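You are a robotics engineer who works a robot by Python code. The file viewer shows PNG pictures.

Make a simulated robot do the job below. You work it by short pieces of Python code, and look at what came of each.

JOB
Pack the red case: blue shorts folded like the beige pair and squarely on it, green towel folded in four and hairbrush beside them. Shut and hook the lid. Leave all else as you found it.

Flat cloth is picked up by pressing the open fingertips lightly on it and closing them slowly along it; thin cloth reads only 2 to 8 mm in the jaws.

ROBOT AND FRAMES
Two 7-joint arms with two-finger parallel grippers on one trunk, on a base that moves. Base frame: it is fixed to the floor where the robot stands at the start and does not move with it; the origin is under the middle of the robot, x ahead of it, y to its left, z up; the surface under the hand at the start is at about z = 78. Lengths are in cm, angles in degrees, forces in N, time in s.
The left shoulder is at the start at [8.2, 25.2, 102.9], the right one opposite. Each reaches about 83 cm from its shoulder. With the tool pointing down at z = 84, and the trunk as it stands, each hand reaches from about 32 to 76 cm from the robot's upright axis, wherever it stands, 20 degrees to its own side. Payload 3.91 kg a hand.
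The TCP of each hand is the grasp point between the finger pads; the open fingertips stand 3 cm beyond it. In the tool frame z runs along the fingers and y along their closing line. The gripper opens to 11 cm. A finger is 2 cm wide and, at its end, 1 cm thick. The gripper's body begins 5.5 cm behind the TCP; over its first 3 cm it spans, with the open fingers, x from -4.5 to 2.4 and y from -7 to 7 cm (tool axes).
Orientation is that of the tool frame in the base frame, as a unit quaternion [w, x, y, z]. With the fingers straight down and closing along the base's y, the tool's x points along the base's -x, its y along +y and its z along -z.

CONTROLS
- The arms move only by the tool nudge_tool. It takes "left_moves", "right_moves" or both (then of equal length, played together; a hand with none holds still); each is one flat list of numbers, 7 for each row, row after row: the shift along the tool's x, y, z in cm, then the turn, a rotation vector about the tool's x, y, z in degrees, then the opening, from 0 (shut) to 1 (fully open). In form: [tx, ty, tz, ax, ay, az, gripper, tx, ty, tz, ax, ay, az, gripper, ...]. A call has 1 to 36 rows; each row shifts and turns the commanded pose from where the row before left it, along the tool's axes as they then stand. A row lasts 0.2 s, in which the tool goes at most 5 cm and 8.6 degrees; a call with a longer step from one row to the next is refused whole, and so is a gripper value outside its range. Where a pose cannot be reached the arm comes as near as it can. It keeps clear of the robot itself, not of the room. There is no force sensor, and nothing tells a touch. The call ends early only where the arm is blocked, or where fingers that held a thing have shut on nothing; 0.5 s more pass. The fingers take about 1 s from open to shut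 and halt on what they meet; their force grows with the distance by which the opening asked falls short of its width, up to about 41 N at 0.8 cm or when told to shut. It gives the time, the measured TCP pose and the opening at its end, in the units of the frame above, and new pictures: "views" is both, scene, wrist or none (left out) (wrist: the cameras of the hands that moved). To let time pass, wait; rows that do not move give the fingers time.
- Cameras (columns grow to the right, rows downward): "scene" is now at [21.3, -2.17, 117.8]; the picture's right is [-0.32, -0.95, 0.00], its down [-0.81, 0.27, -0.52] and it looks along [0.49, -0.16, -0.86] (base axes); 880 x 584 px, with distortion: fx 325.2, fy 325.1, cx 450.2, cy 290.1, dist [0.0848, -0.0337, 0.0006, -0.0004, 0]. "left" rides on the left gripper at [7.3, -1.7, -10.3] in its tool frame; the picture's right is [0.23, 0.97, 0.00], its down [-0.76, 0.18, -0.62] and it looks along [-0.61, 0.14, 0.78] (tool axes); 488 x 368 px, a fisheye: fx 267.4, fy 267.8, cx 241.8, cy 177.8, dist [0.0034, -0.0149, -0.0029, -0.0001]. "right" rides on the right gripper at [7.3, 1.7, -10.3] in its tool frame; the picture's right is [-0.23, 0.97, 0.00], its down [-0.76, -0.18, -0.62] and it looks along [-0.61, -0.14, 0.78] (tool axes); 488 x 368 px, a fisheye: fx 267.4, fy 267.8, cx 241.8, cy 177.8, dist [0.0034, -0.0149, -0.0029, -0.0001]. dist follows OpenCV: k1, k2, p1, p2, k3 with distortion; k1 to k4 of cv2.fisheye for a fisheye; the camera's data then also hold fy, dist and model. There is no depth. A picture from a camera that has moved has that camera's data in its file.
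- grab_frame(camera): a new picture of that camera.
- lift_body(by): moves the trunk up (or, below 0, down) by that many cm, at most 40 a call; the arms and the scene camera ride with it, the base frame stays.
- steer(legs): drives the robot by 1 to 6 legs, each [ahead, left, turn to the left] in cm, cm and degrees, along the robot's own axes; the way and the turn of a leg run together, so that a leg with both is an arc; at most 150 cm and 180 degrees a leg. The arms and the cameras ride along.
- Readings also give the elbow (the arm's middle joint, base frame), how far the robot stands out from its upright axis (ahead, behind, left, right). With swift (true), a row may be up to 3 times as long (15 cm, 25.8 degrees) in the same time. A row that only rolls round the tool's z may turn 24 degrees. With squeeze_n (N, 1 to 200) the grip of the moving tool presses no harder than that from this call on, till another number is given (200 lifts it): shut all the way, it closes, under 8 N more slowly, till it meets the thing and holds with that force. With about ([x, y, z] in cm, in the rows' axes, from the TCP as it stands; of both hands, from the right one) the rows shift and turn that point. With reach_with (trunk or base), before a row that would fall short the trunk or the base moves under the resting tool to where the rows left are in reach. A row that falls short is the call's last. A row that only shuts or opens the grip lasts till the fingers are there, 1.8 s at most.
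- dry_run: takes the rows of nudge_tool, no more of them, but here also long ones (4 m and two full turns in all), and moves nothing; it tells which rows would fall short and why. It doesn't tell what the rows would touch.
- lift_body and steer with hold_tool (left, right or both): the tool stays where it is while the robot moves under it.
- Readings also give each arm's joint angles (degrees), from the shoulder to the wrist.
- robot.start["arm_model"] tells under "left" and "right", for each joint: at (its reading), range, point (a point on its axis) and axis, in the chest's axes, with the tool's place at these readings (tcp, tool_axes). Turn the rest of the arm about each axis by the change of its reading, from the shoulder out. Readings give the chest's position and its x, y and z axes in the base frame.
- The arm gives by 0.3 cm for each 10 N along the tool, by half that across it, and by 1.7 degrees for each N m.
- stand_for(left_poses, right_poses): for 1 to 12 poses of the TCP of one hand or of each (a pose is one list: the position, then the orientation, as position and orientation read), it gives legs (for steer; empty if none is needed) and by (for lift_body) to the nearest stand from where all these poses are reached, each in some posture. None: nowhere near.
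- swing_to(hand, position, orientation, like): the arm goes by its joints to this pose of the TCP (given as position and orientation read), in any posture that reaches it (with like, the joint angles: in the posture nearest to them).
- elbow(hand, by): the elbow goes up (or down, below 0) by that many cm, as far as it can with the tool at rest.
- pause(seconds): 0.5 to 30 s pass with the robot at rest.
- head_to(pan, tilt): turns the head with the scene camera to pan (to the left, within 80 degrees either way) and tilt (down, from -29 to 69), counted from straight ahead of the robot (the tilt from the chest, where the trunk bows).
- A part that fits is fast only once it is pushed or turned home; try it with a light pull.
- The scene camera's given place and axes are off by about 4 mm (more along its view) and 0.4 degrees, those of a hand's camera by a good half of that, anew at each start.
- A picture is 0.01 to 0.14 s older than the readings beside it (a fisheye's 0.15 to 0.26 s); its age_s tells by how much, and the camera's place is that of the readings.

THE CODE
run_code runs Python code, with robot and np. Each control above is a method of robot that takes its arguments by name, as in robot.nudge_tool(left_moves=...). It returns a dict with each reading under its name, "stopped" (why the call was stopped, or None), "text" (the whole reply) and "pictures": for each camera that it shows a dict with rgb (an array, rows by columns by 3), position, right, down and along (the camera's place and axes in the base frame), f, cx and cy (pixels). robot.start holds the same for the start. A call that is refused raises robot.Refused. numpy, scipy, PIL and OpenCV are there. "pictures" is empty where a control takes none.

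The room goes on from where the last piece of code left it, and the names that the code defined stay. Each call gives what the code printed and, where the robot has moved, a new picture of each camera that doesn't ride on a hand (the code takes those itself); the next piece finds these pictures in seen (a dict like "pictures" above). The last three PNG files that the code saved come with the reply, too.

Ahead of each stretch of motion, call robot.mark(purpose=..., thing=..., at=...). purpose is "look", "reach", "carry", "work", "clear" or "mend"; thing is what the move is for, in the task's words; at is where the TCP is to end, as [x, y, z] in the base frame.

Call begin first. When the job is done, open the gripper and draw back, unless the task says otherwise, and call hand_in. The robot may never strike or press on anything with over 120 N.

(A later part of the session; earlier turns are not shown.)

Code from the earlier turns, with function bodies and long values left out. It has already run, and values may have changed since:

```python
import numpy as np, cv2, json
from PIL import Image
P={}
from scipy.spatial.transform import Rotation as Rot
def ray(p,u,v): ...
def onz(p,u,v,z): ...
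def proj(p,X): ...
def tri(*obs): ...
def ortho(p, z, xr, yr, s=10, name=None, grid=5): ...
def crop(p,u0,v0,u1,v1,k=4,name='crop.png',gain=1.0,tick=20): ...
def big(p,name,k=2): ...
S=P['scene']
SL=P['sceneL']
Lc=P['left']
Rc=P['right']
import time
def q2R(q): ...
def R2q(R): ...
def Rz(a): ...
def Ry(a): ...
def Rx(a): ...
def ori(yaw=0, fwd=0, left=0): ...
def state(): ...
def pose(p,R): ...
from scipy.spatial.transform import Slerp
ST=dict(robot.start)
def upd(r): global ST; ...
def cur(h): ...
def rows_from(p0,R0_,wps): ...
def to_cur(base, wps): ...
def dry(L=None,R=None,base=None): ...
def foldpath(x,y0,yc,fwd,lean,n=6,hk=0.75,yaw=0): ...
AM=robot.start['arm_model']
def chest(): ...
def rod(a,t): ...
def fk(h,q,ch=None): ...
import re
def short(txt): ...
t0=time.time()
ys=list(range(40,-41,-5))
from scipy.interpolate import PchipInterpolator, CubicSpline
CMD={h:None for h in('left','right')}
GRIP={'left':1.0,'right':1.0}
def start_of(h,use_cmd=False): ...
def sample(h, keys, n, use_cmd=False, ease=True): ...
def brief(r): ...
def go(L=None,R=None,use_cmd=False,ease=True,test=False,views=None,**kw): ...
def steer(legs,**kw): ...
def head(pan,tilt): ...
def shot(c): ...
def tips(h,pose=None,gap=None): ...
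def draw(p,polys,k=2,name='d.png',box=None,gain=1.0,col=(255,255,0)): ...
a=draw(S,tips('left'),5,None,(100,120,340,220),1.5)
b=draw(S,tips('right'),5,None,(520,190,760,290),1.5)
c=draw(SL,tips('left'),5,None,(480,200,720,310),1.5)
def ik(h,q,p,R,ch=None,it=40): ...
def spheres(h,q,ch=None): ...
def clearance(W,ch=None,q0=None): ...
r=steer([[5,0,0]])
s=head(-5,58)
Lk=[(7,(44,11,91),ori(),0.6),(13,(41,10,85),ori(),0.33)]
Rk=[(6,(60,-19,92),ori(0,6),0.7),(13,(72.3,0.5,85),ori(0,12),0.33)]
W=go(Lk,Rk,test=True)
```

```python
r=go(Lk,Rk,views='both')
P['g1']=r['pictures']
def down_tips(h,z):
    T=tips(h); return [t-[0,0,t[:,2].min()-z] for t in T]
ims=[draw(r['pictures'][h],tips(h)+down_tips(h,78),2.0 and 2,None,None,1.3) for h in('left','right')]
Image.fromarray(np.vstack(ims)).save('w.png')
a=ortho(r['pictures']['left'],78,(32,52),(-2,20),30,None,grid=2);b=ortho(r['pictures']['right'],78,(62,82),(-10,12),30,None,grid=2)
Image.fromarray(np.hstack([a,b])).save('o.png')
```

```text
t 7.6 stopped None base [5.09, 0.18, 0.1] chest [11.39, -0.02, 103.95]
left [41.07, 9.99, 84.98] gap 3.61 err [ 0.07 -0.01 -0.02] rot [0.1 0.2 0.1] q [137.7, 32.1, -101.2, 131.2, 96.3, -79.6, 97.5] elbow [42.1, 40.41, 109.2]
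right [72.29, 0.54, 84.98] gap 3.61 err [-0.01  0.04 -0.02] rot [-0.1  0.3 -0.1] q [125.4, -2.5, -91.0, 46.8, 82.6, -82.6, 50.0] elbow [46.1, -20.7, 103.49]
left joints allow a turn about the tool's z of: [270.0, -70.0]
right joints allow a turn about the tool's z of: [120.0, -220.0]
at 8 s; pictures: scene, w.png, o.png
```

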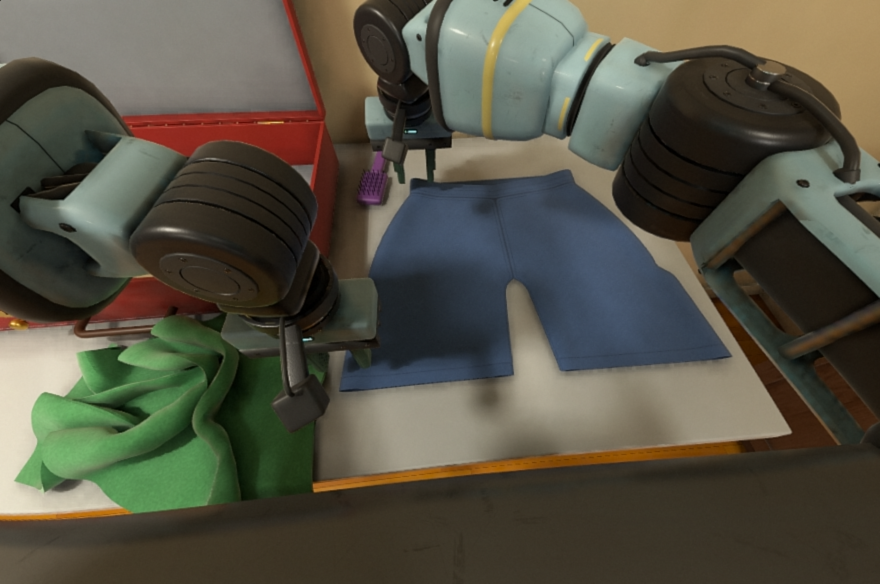

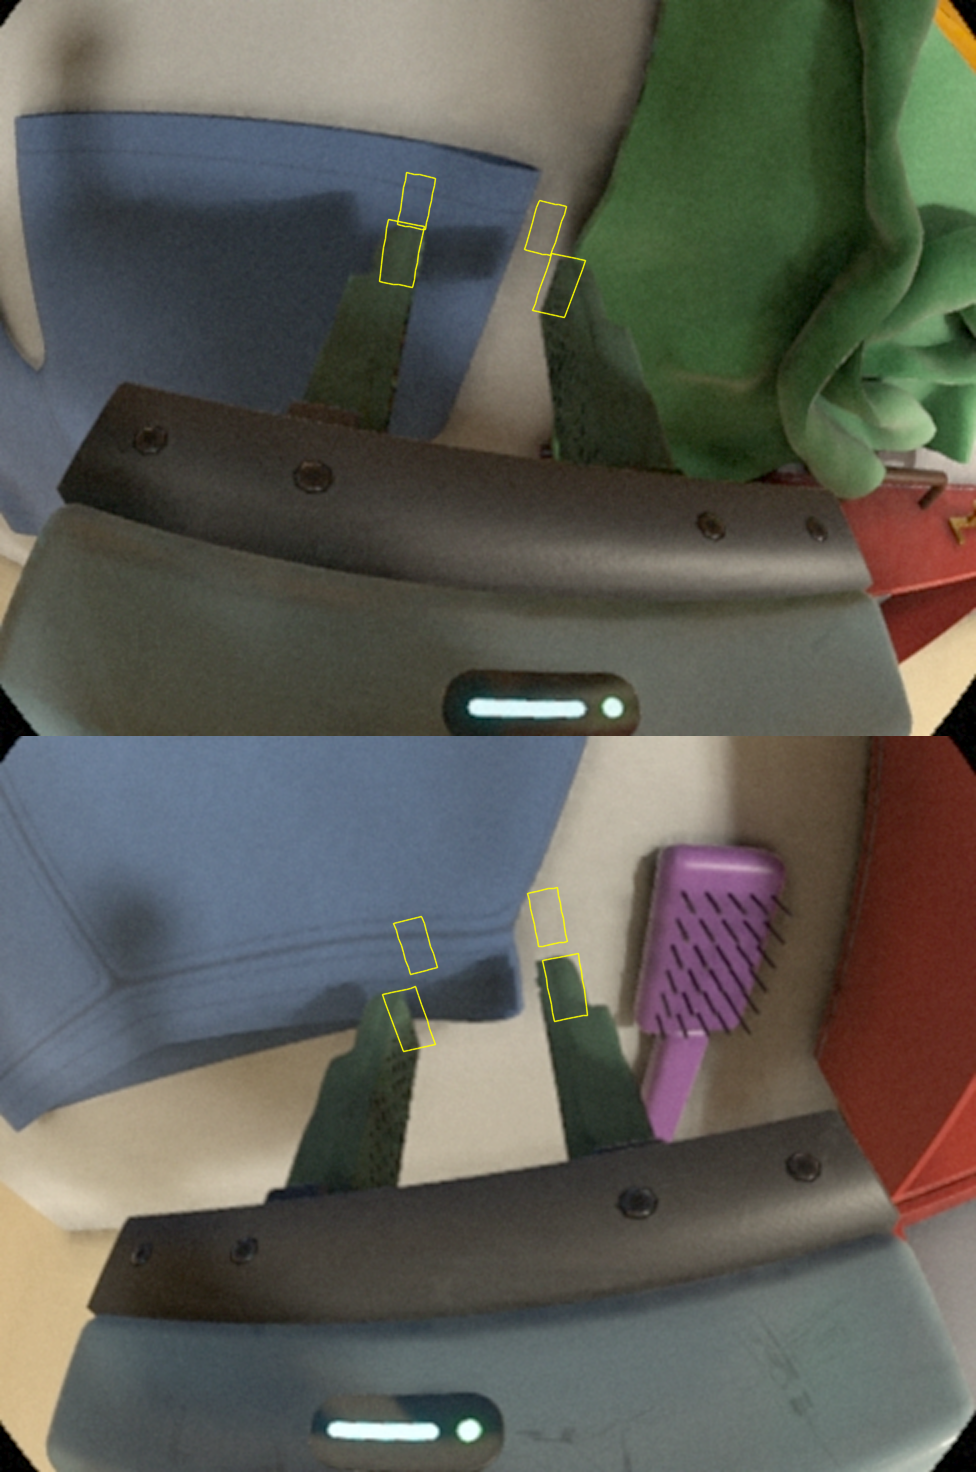

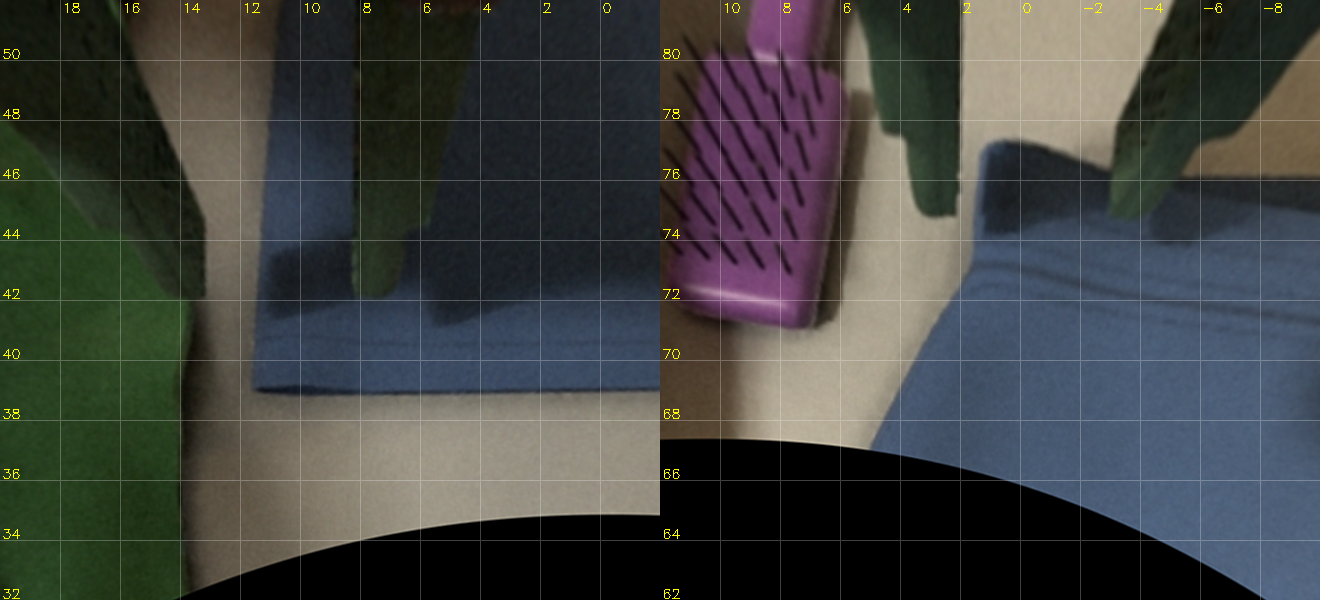

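```python
robot.mark(purpose='reach',thing='blue shorts',at=[41.3,9.8,81])
r=go([(5,(41.3,9.8,80.9),ori(),None)],[(3,(73.6,0.1,82.5),None,None),(5,(73.6,0.1,81.05),ori(0,12),None)],views='wrist')
def wrist(r,name='w.png',k=2,box=None,gain=1.3,hs=('left','right'),overlay=False):
    ims=[]
    for h in hs:
        p=r['pictures'][h] if (r and h in r['pictures']) else shot(h)
        ims.append(draw(p,tips(h) if overlay else [],k,None,box,gain))
    Image.fromarray(np.vstack(ims)).save(name)
wrist(r,k=3,box=(80,20,420,220))
```

```text
t 8.8 stopped None base [5.09, 0.18, 0.1] chest [11.19, 0.02, 104.03]
left [41.16, 9.79, 81.28] gap 3.57 err [-0.14 -0.01  0.38] rot [-0.1 -0.5  0.1] q [134.3, 30.9, -105.6, 130.8, 89.4, -76.5, 98.9] elbow [42.7, 39.8, 107.39]
right [73.51, 0.08, 81.97] gap 3.61 err [-0.09 -0.02  0.92] rot [-0.4 -0.6 -0.2] q [122.2, -4.5, -91.6, 41.2, 80.4, -79.3, 46.8] elbow [45.91, -19.59, 101.69]
left joints allow a turn about the tool's z of: [270.0, -70.0]
right joints allow a turn about the tool's z of: [120.0, -210.0]
at 9 s; pictures: scene, w.png
```

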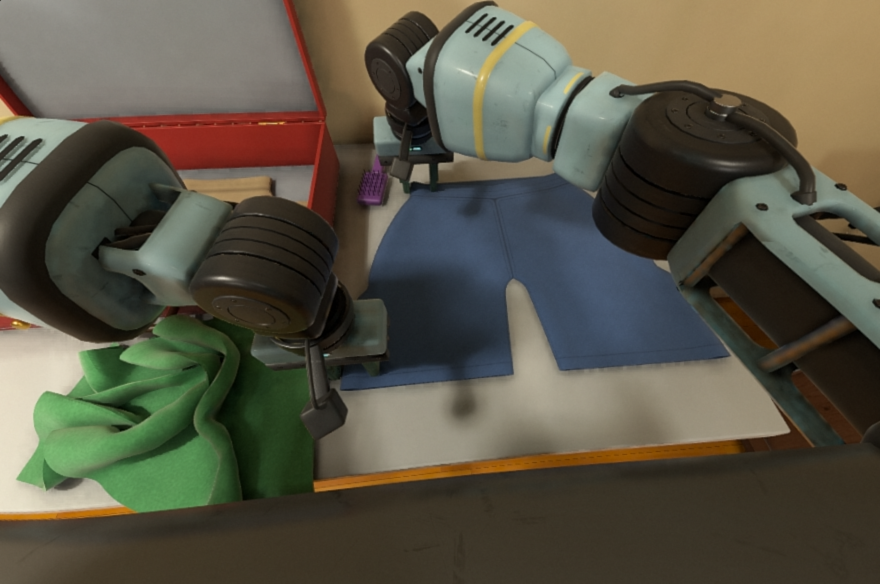

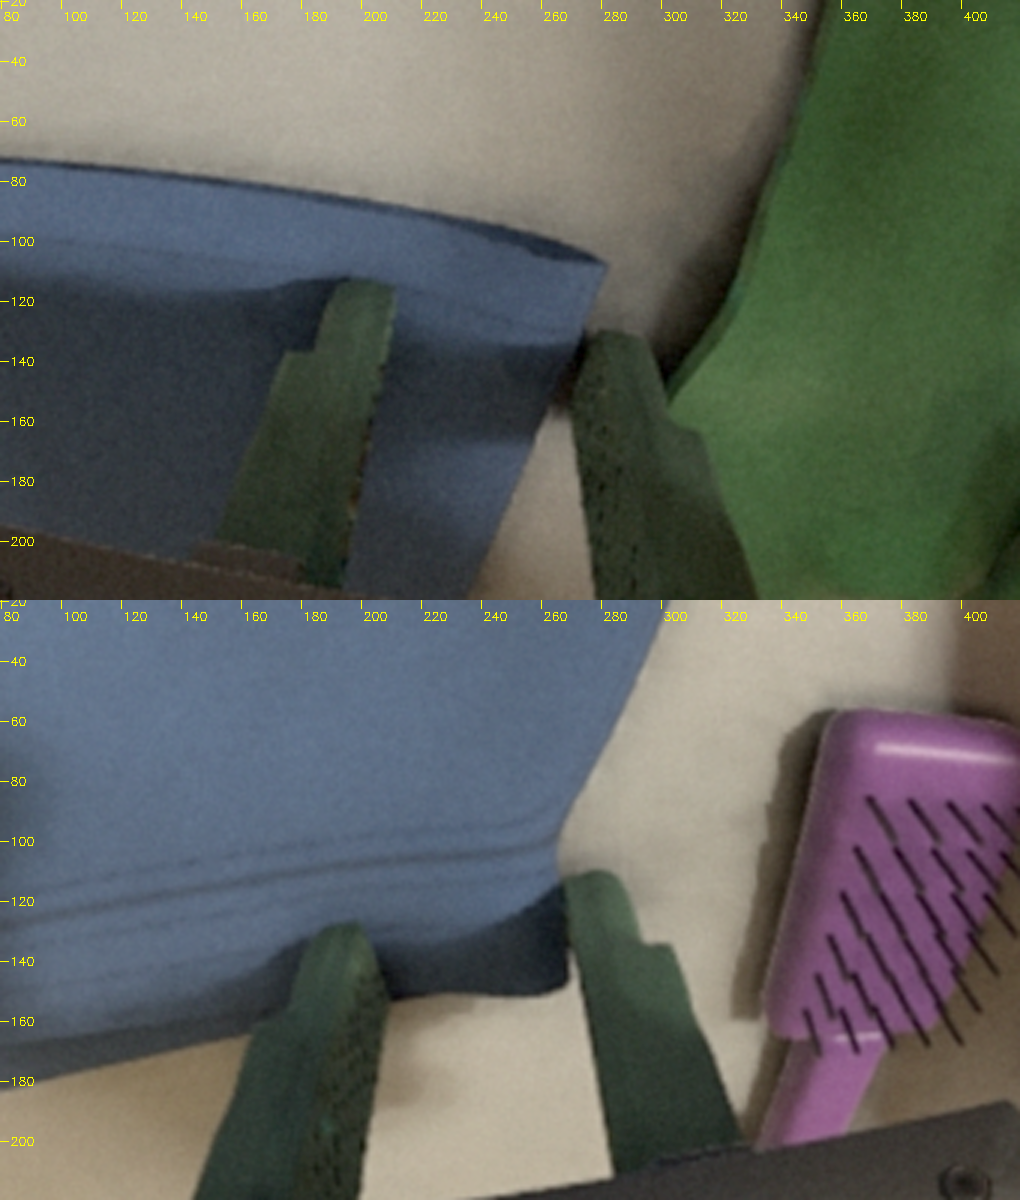

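```python
robot.mark(purpose='work',thing='blue shorts',at=[41.3,9.5,81])
r=go([(1,(41.3,9.8,81.0),None,None),(10,(41.3,9.3,81.05),None,0),(12,None,None,0)],[(1,(73.6,0.1,81.65),None,None),(10,(73.6,-0.4,81.7),None,0),(12,None,None,0)],use_cmd=True,ease=False,views='wrist')
wrist(r,k=3,box=(80,20,420,220))
```

```text
t 17.8 stopped None base [5.09, 0.18, 0.1] chest [11.3, 0.01, 104.0]
left [41.19, 9.22, 81.31] gap 0.42 err [-0.11 -0.08  0.26] rot [-0.3 -0.5 -0. ] q [134.1, 30.0, -105.1, 130.4, 89.6, -76.6, 99.4] elbow [42.99, 39.31, 107.31]
right [73.47, -0.38, 82.02] gap 0.49 err [-0.13  0.02  0.32] rot [-0.  -0.4  0.3] q [122.2, -2.8, -91.1, 43.5, 80.4, -79.4, 47.0] elbow [46.12, -20.6, 101.68]
left joints allow a turn about the tool's z of: [270.0, -70.0]
right joints allow a turn about the tool's z of: [120.0, -220.0]
at 18 s; pictures: scene, w.png
```

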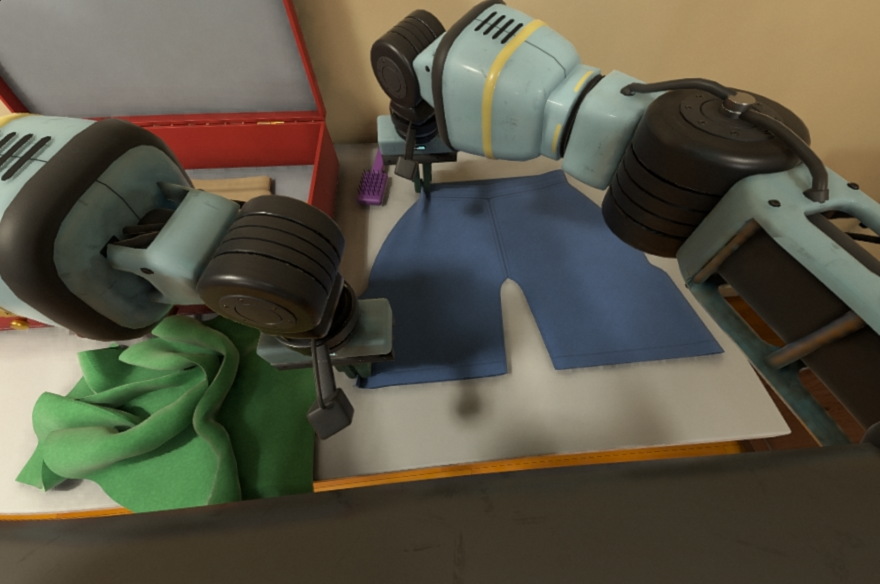

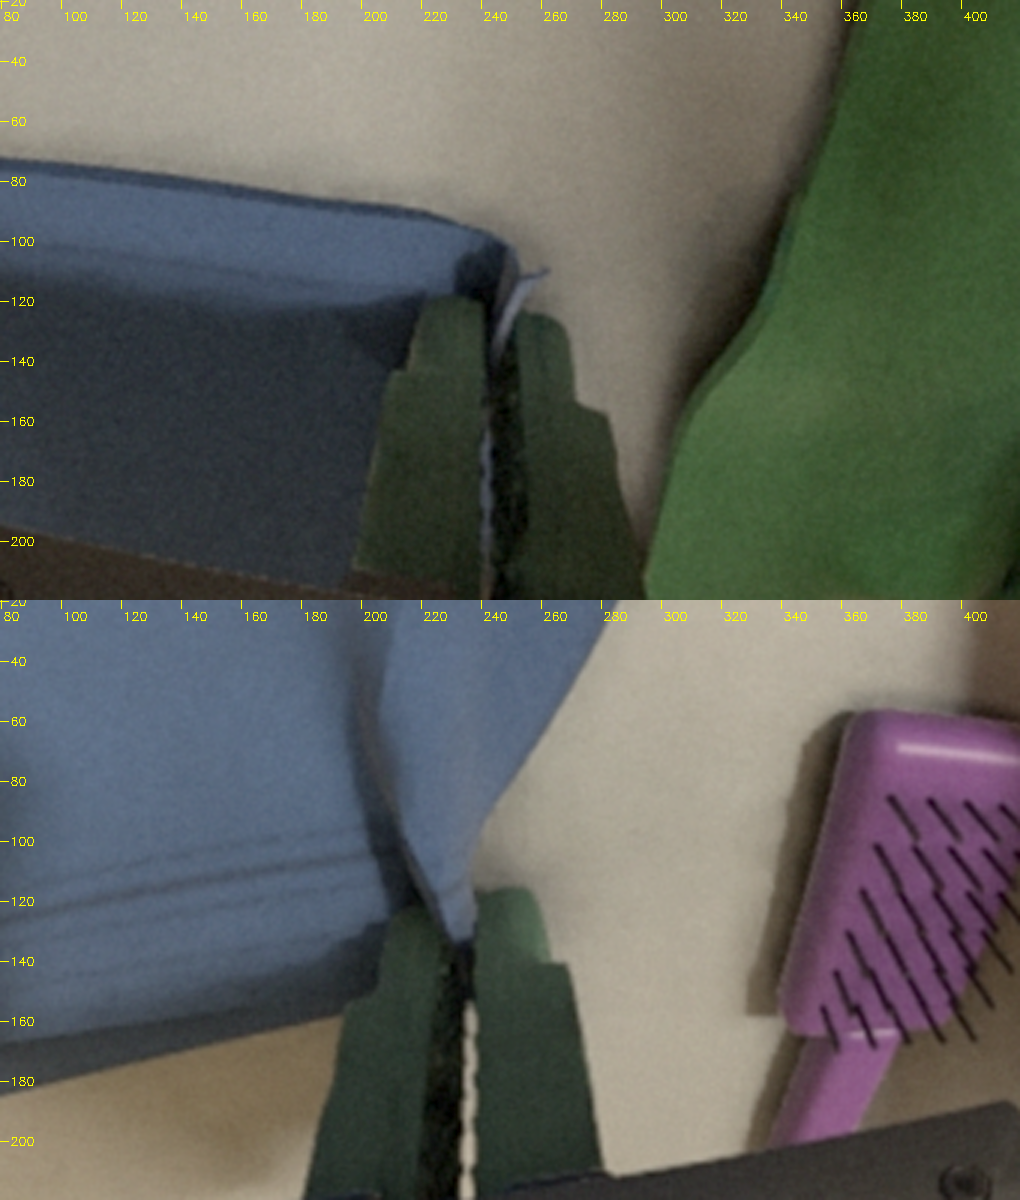

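```python
def tcp(tip,R): return np.array(tip,float)-3*R[:,2]
def tipof(h):
    p,R=cur(h); return p+3*R[:,2]
print(tipof('left'),tipof('right'))
ortho(seen['scene'],78,(34,80),(-40,18),15,'o1.png')
Ra=ori(0,12,10)
Lk=[(3,(41.3,8.3,85.5),None,None),(9,(41.5,1.5,94.0),ori(),None)]
Rk=[(3,(73.5,-1.0,84.2),None,None),(9,tcp((73.9,-3.6,85.7),Ra),Ra,None)]
W=go(Lk,Rk,use_cmd=True,test=True);print(clearance(W))
robot.mark(purpose='work',thing='blue shorts',at=[41.5,1.5,94])
r=go(Lk,Rk,use_cmd=True,views='wrist')
wrist(r,k=2)
```

```text
[41.2139994   9.20200045 78.31015   ] [74.11429949 -0.37805543 79.09000437]
left max step 2.42 0.0
right max step 1.19 1.67
every row is in reach
(array([14.6, 14.6, 14.5, 14.7, 14.2, 13.6, 13. , 12.7, 12.8]), {'left': array([145.33712082,  17.3553934 , -91.59006408, 117.37827618,
       110.20943759, -85.05451586,  98.85162616]), 'right': array([125.59770778,   9.31254253, -84.46549463,  56.27002496,
        85.89162004, -80.17772082,  48.07057279])})
t 20.1 stopped None base [5.09, 0.18, 0.1] chest [11.39, 0.02, 103.87]
left [41.35, 1.49, 94.06] gap 0.23 err [-0.15 -0.01  0.06] rot [-0.5 -0.3 -0.1] q [145.5, 17.5, -91.2, 118.0, 110.1, -85.0, 99.3] elbow [43.5, 32.39, 114.48]
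right [73.21, -4.12, 88.65] gap 0.49 err [-0.07 -0.01  0.06] rot [-0.1 -0.1  0.3] q [126.5, 9.6, -85.7, 56.9, 87.1, -79.7, 48.1] elbow [46.3, -27.78, 104.29]
left joints allow a turn about the tool's z of: [270.0, -80.0]
right joints allow a turn about the tool's z of: [120.0, -220.0]
at 20 s; pictures: scene, o1.png, w.png
```

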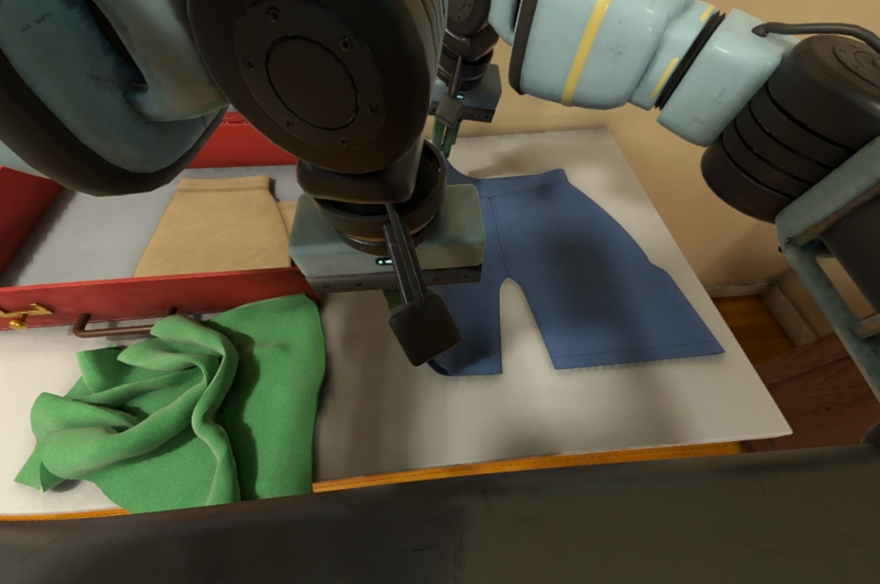

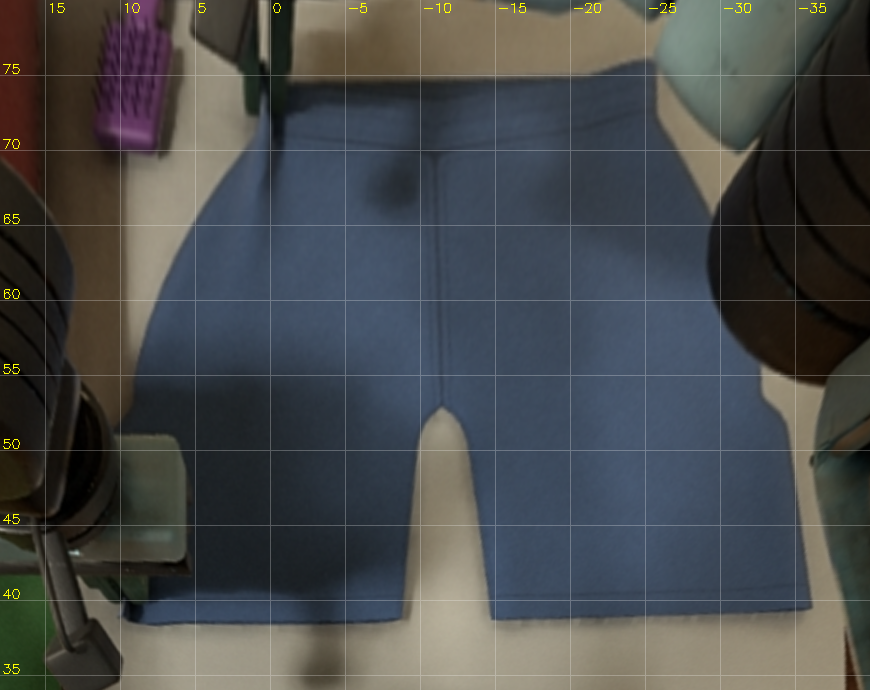

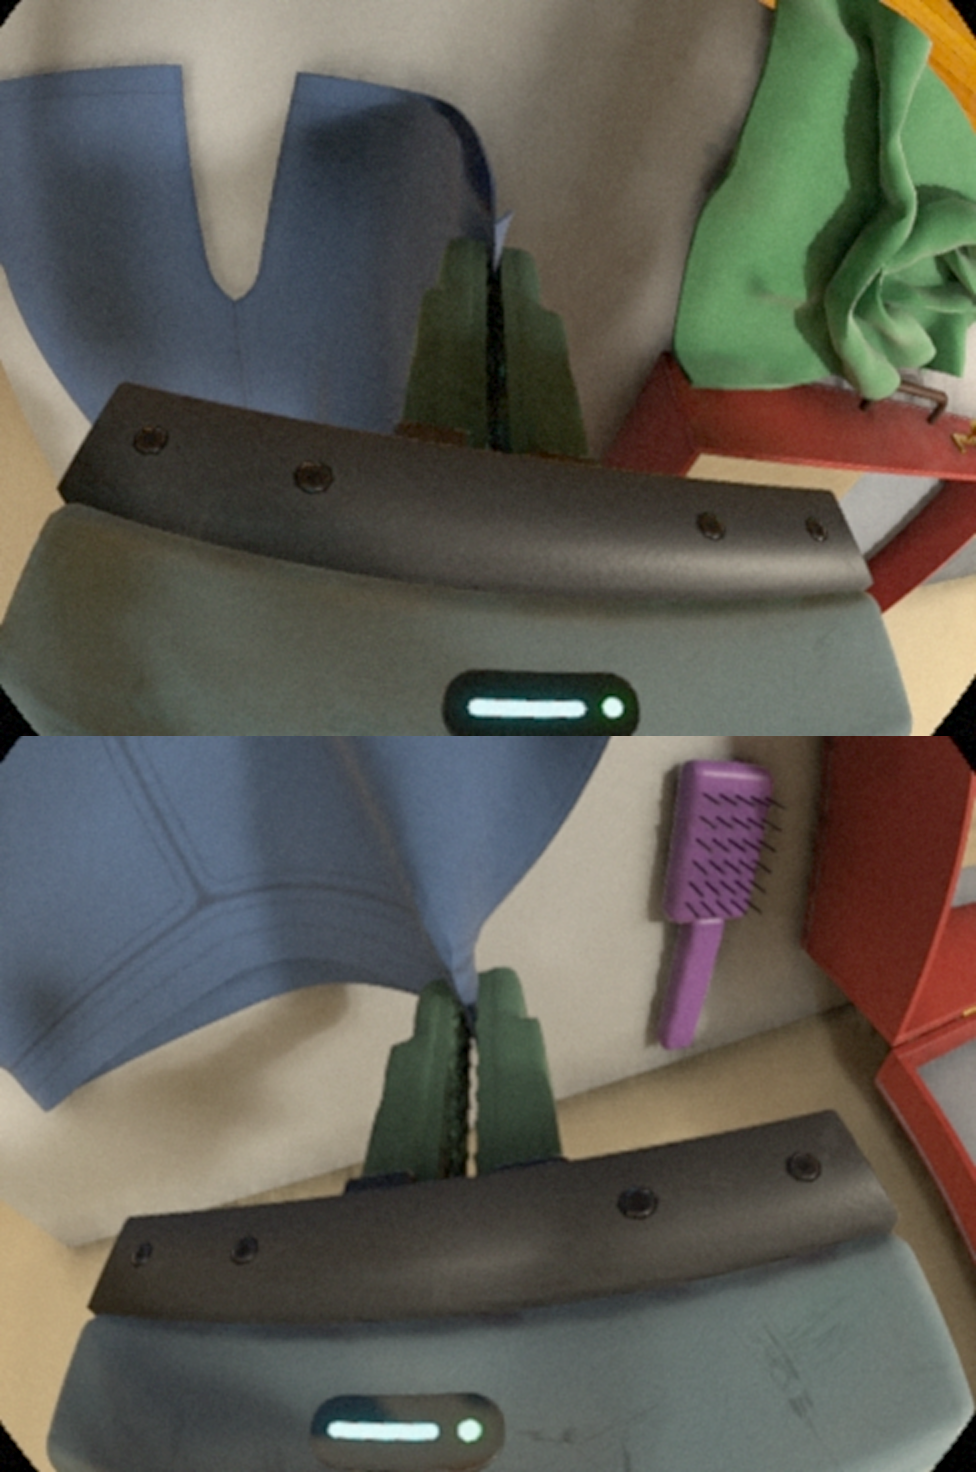

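```python
robot.mark(purpose='work',thing='blue shorts',at=[41.4,-18.5,94])
r=steer([[0,-20,0]])
wrist(None,k=2)
```

```text
t 22.5 stopped None base [4.74, -20.38, -0.0] chest [11.4, -20.56, 103.87]
left [41.38, -18.96, 94.04] gap 0.23 q [145.6, 17.3, -91.3, 117.8, 110.2, -85.2, 99.4] elbow [43.39, 11.91, 114.61]
right [73.24, -24.52, 88.64] gap 0.49 q [126.5, 9.7, -85.7, 57.0, 87.0, -79.7, 48.2] elbow [46.4, -48.19, 104.3]
at 23 s; pictures: scene, w.png
```

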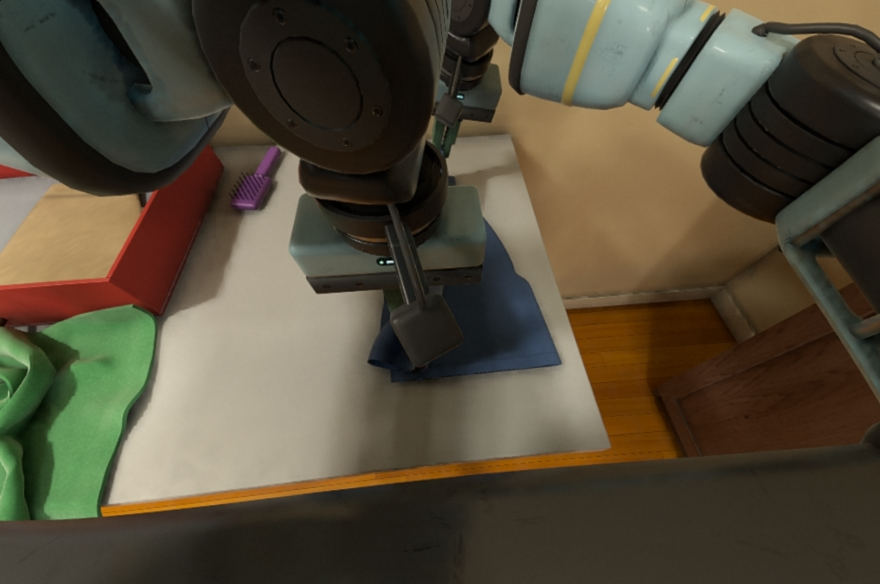

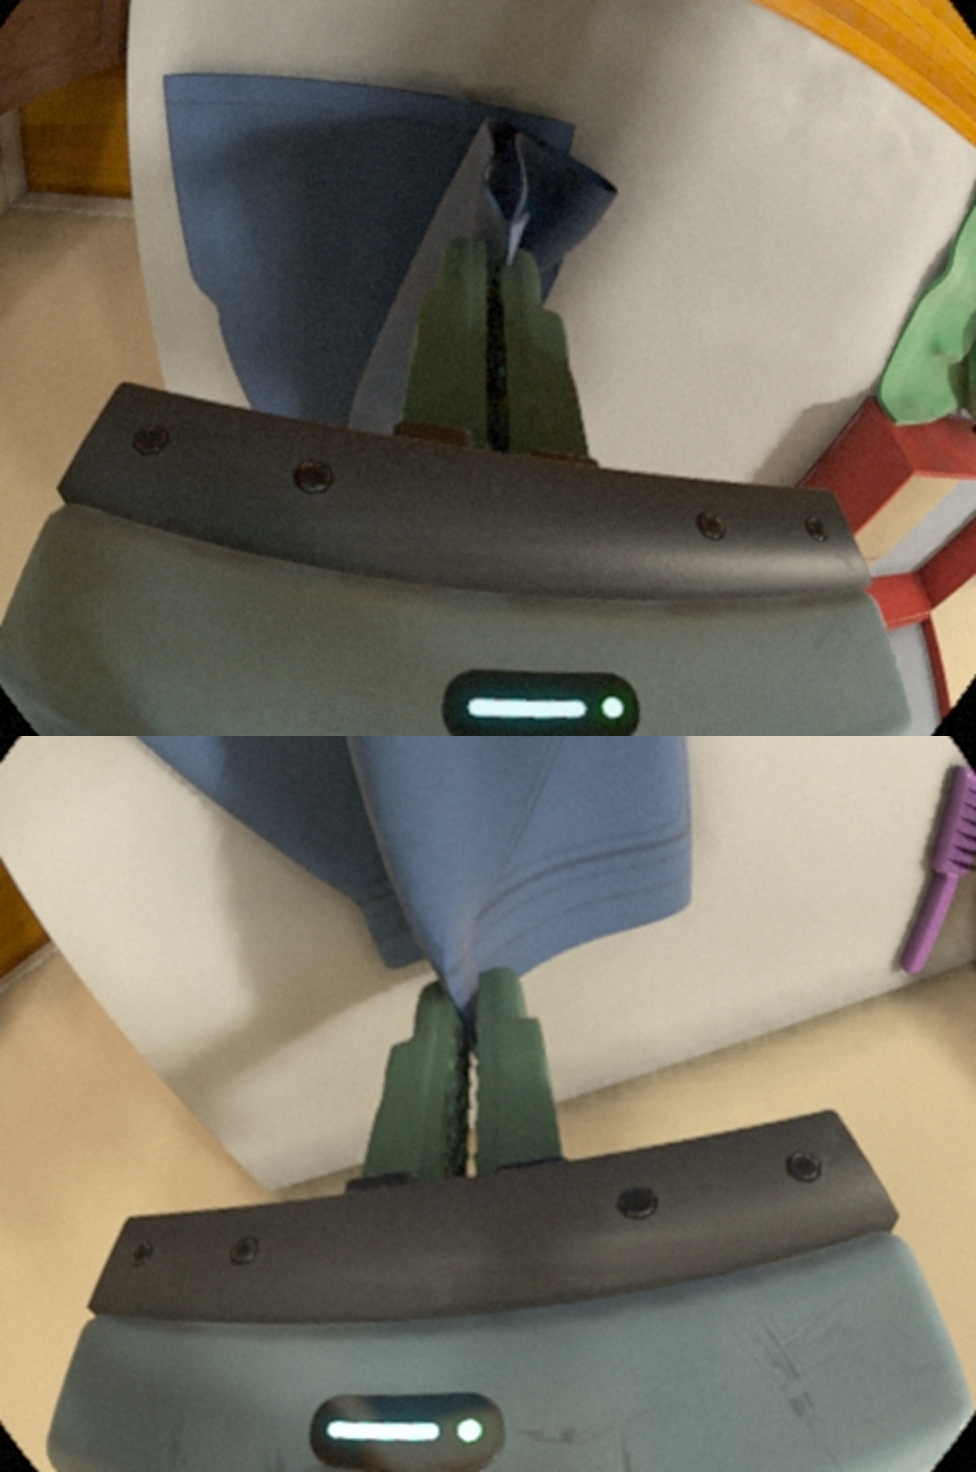

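```python
pl,pr=shot('left'),shot('right')
a=ortho(pl,78.2,(34,60),(-40,-5),20,None,grid=2);b=ortho(pr,79,(62,84),(-40,-5),20,None,grid=2)
Image.fromarray(np.vstack([b,a])).save('o.png')
print(tipof('left'),tipof('right'))
Rb=ori(0,12,30)
Lk=[(8,(41.6,-25,91.0),ori(),None)]
Rk=[(8,tcp((73.9,-23.7,80.8),Rb),Rb,None)]
W=go(Lk,Rk,test=True);print(clearance(W))
```

```text
[ 41.3979938  -18.95398207  91.04006   ] [ 73.86650145 -24.00620765  85.75148596]
left max step 1.24 0.05
right max step 0.98 2.5
every row is in reach
(array([13.3, 13.3, 13.1, 12.7, 12.4, 12. , 11.9, 12.1]), {'left': array([142.76511687,   6.55546137, -93.78237158, 109.65048911,
       106.89255574, -82.37523667, 101.19413371]), 'right': array([115.07832754,  19.06110865, -78.73960663,  64.25450119,
        91.69430427, -64.20264112,  44.79967353])})
at 23 s; pictures: scene, o.png
```

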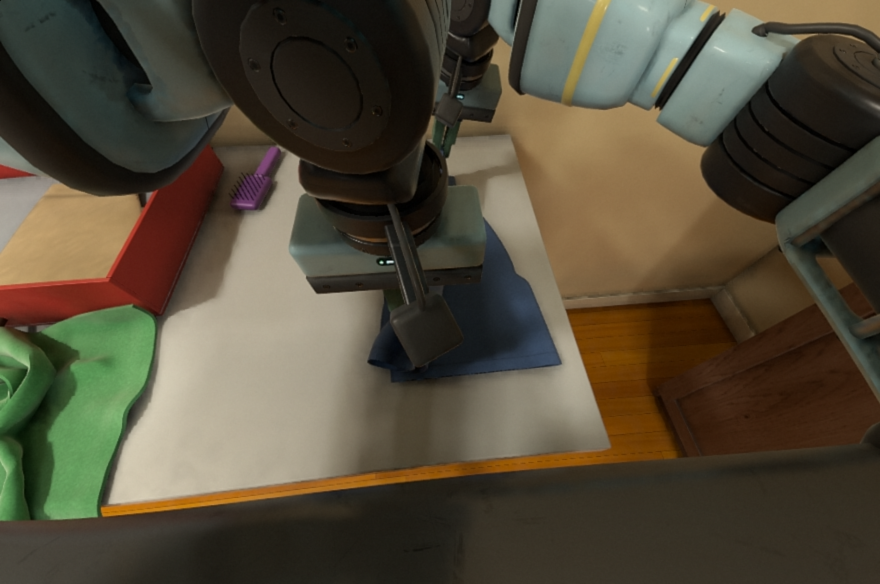

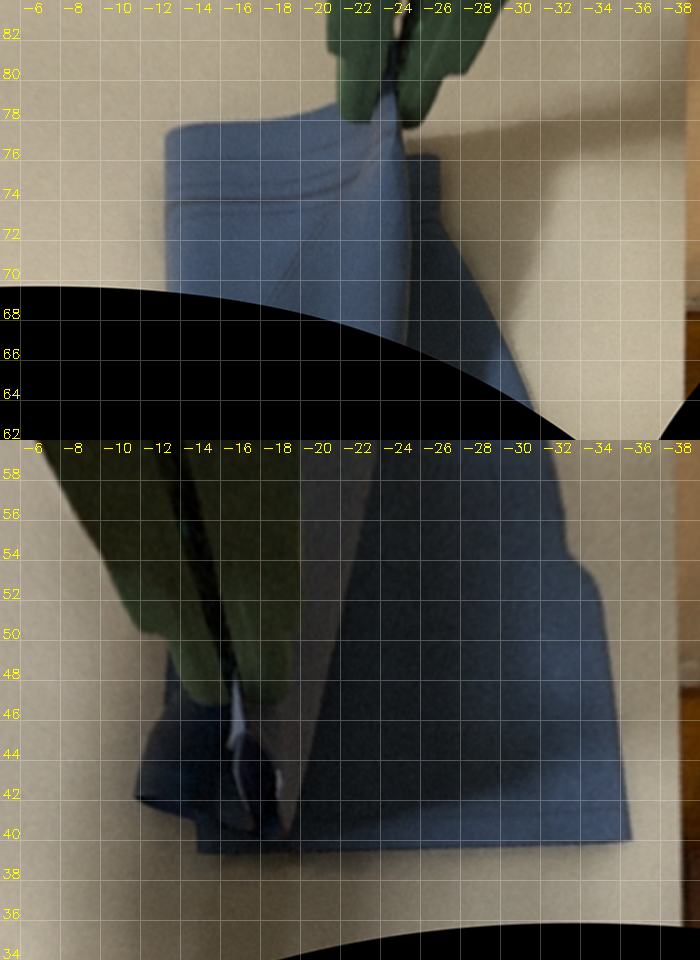

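```python
Rb=ori(0,12,32)
Lk=[(5,(41.8,-27,91.5),ori(),None),(9,(42.0,-32.2,86.5),None,None),(12,(42.1,-33.2,83.0),ori(),None)]
Rk=[(10,tcp((73.9,-24.2,81.0),Rb),Rb,None)]
W=go(Lk,Rk,test=True);c=clearance(W);print(c)
if c[0].min()>3:
    robot.mark(purpose='work',thing='blue shorts',at=[42.1,-33.2,83])
    r=go(Lk,Rk,views='wrist');wrist(r)
```

```text
left max step 2.22 0.08
right max step 0.78 2.2
every row is in reach
(array([13. , 12.4, 11.3, 10.1,  9.1,  8.5,  7.7,  7.3,  7.2,  7.4,  7.6,
        7.8]), {'left': array([ 135.52410274,   -8.61411301, -100.85692476,   94.86557695,
        100.32119927,  -76.65979614,  101.03981153]), 'right': array([114.27781676,  20.45524204, -77.64907187,  65.05052076,
        92.85260361, -63.41338002,  43.73516329])})
t 25.8 stopped None base [4.81, -20.07, 0.2] chest [11.45, -20.35, 103.85]
left [42.06, -33.04, 83.03] gap 0.23 err [-0.04  0.16  0.03] rot [-0.2  0.2  0.2] q [135.2, -8.5, -100.5, 94.9, 100.1, -76.9, 101.3] elbow [44.99, -2.9, 108.41]
right [73.3, -25.57, 83.51] gap 0.49 err [0.02 0.19 0.02] rot [-0.2  0.1 -0.1] q [113.9, 20.3, -76.9, 65.0, 92.2, -63.9, 43.8] elbow [45.0, -54.3, 97.61]
left joints allow a turn about the tool's z of: [270.0, -70.0]
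right joints allow a turn about the tool's z of: [130.0, -210.0]
at 26 s; pictures: scene, w.png
```

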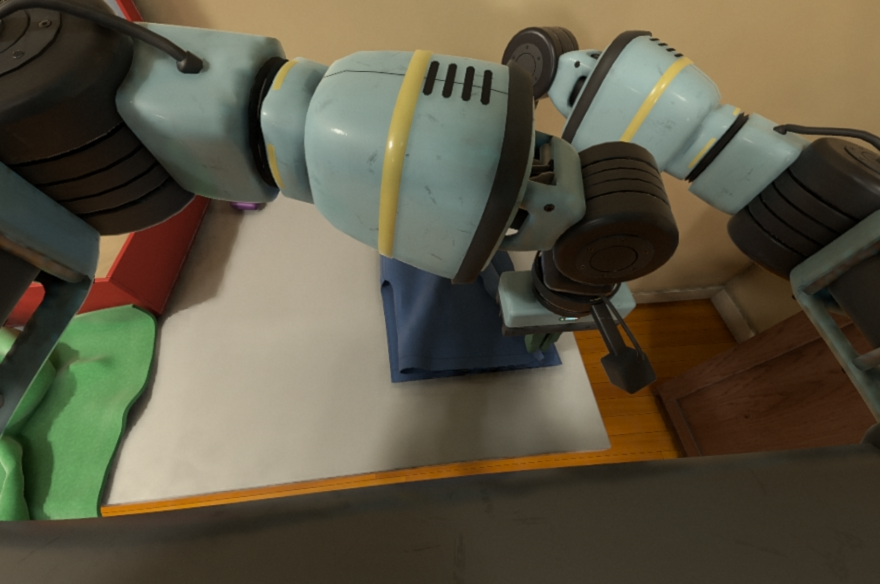

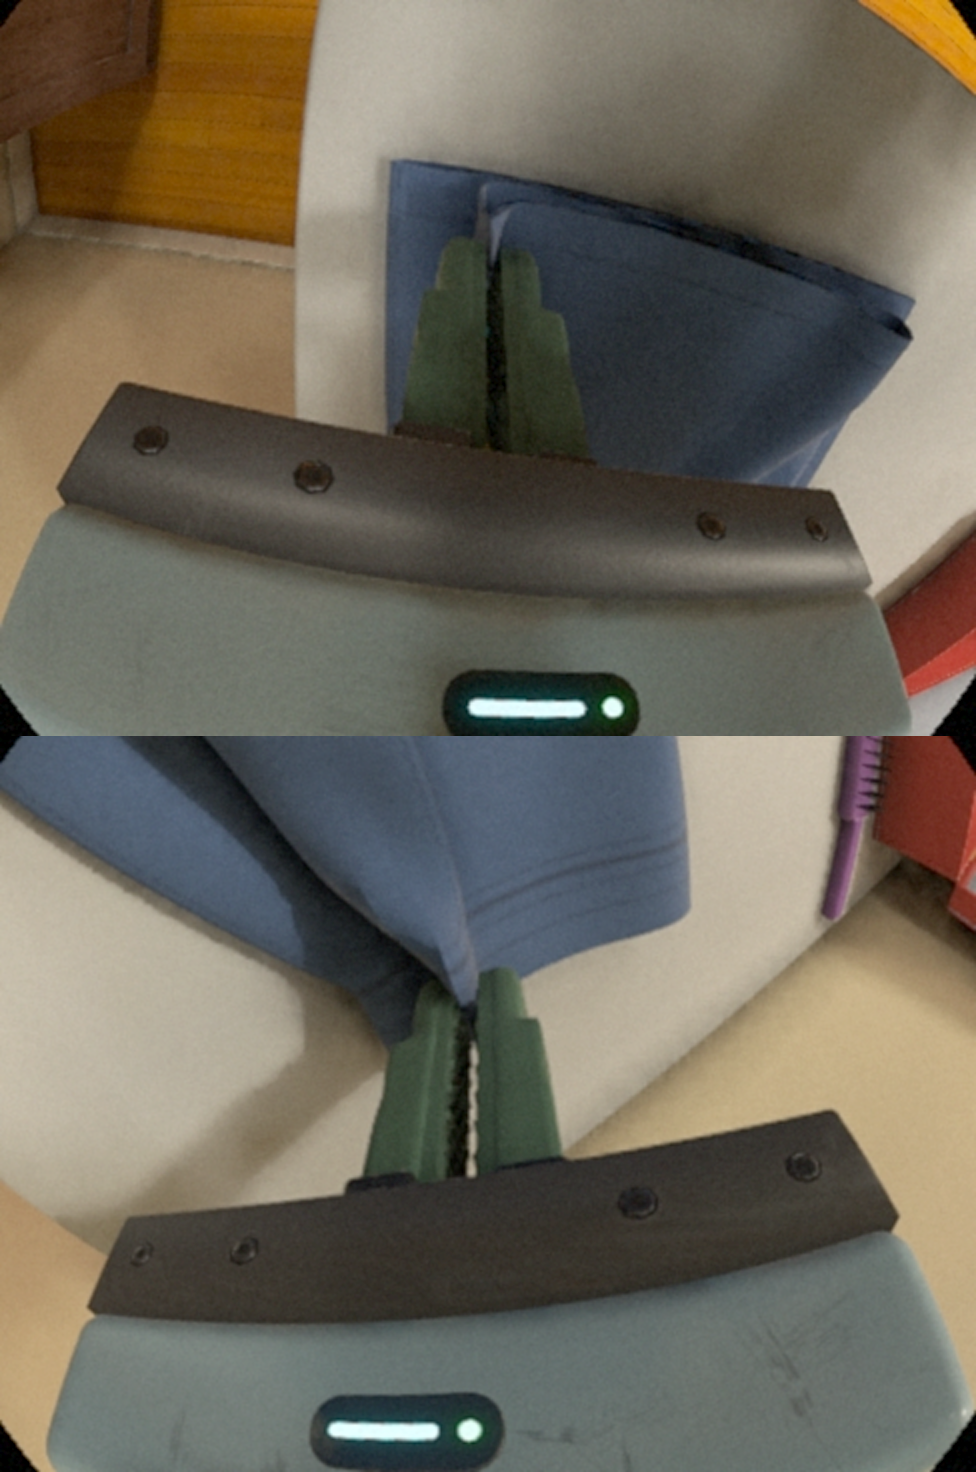

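```python
pl,pr=r['pictures']['left'],r['pictures']['right']
a=ortho(pl,78.6,(34,60),(-40,-5),25,None,grid=2);b=ortho(pr,79.5,(62,84),(-40,-5),25,None,grid=2)
Image.fromarray(np.vstack([b,a])).save('o.png')
crop(r['pictures']['left'],180,60,470,250,4,'c1.png',1.8)
crop(seen['scene'],360,230,600,400,5,'c2.png',1.8)
```

```text
at 26 s; pictures: o.png, c1.png, c2.png
```

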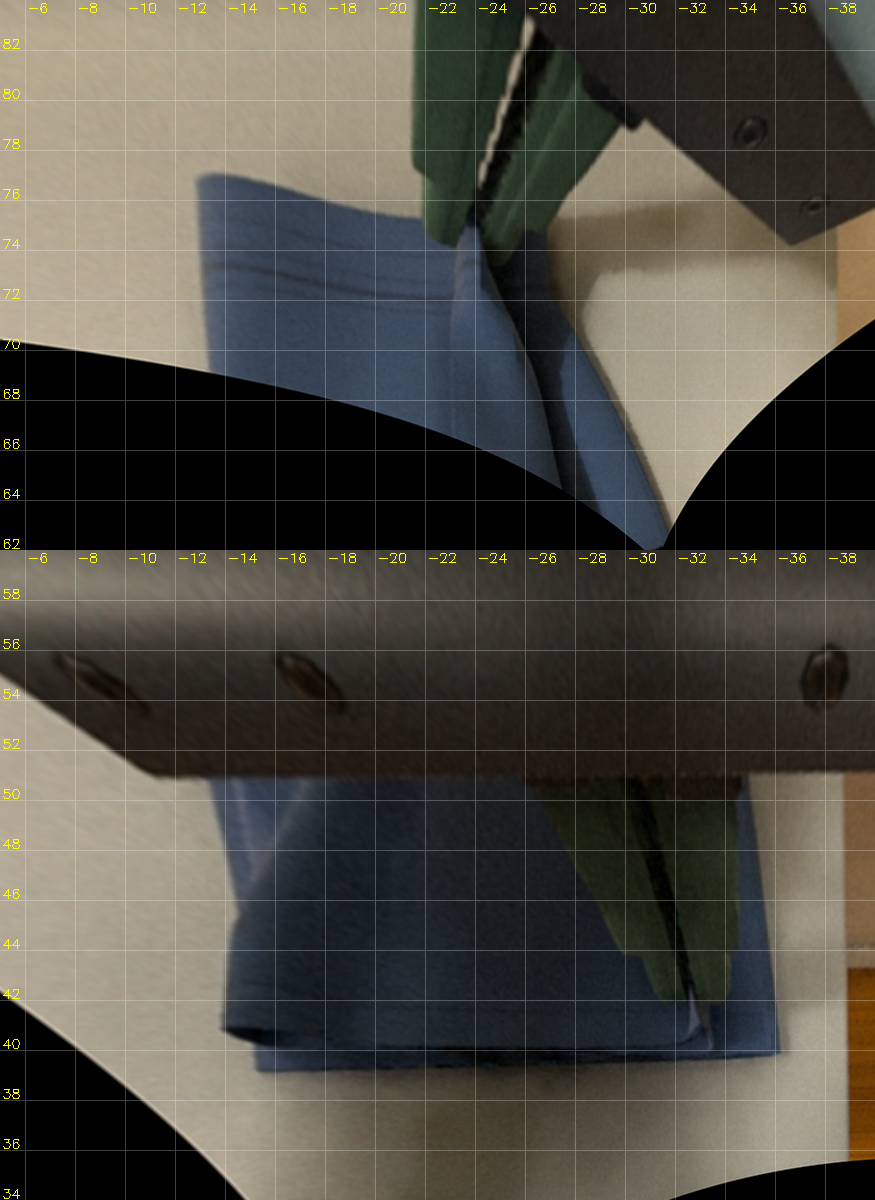

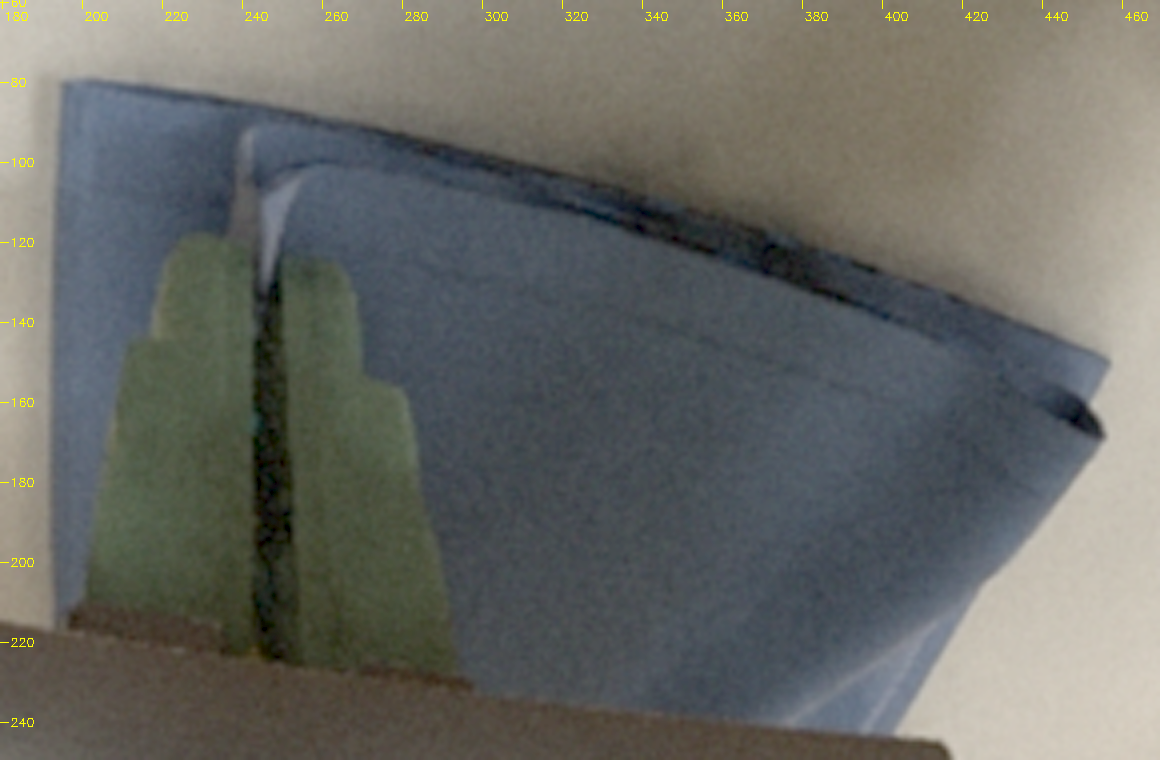

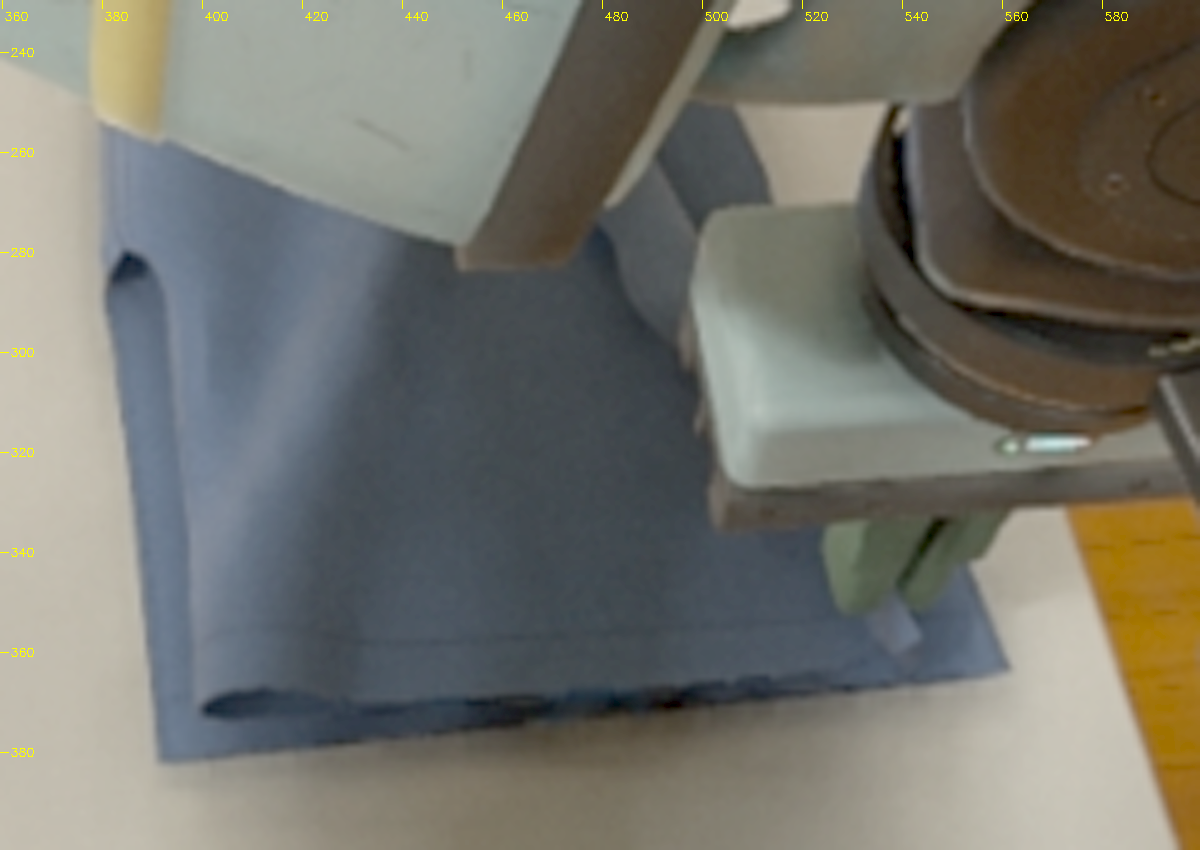

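```python
robot.mark(purpose='clear',thing='blue shorts',at=[52,-8,97])
Rb=ori(0,12,32)
Lk=[(1,(41.7,-33.3,82.8),None,None),(3,(41.7,-34.0,83.2),None,0.3),(6,(41.7,-35.0,87.5),ori(),0.35),(12,(46,-19,95),ori(-40,0,-5),0.5),(18,(52,-7,96),ori(-90,0,-10),0.55)]
Rk=[(1,None,None,None),(3,tcp((73.9,-25.2,81.3),Rb),Rb,0.3),(6,tcp((73.6,-28.5,85),Rb),Rb,0.35),(12,(64,-37,94),ori(45,6,20),0.5),(18,(54,-38,96),ori(90,0,10),0.55)]
W=go(Lk,Rk,use_cmd=True,test=True);c=clearance(W);print(c)
if c[0].min()>3:
    r=go(Lk,Rk,use_cmd=True,views='both');wrist(r)
    P['fold1']=r['pictures']
    ortho(r['pictures']['scene'],78.2,(34,80),(-42,-4),22,'o.png',grid=2)
```

```text
left max step 3.89 8.37
right max step 2.56 8.1
every row is in reach
(array([ 8. ,  7.9,  7.8,  7.6,  7.4,  7.6,  9.1, 11.6, 12.9, 14.2, 15.3,
       15. , 15.6, 16.8, 18.7, 21. , 23.3, 24.7]), {'left': array([133.22401917,  39.56300391, -79.88420786, 110.01603817,
       105.19898521, -92.79668468, -17.3811903 ]), 'right': array([127.27975308,  43.96398532, -72.78889041, 107.39283136,
       102.41984372, -98.58668845, -23.75908283])})
t 29.9 stopped None base [4.81, -20.07, 0.2] chest [11.36, -20.36, 104.06]
left [51.95, -6.83, 95.95] gap 6.16 err [-0.05  0.17 -0.05] rot [ 0.  -0.2  0.1] q [130.4, 39.6, -77.0, 110.4, 103.5, -94.5, -17.0] elbow [40.19, 23.9, 106.6]
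right [54.08, -37.82, 96.04] gap 6.12 err [0.08 0.18 0.04] rot [0.1 0.2 0. ] q [127.6, 43.8, -73.7, 107.1, 102.6, -97.9, -24.0] elbow [39.11, -66.41, 105.29]
left joints allow a turn about the tool's z of: [150.0, -190.0]
right joints allow a turn about the tool's z of: [200.0, -150.0]
at 30 s; pictures: scene, w.png, o.png
```

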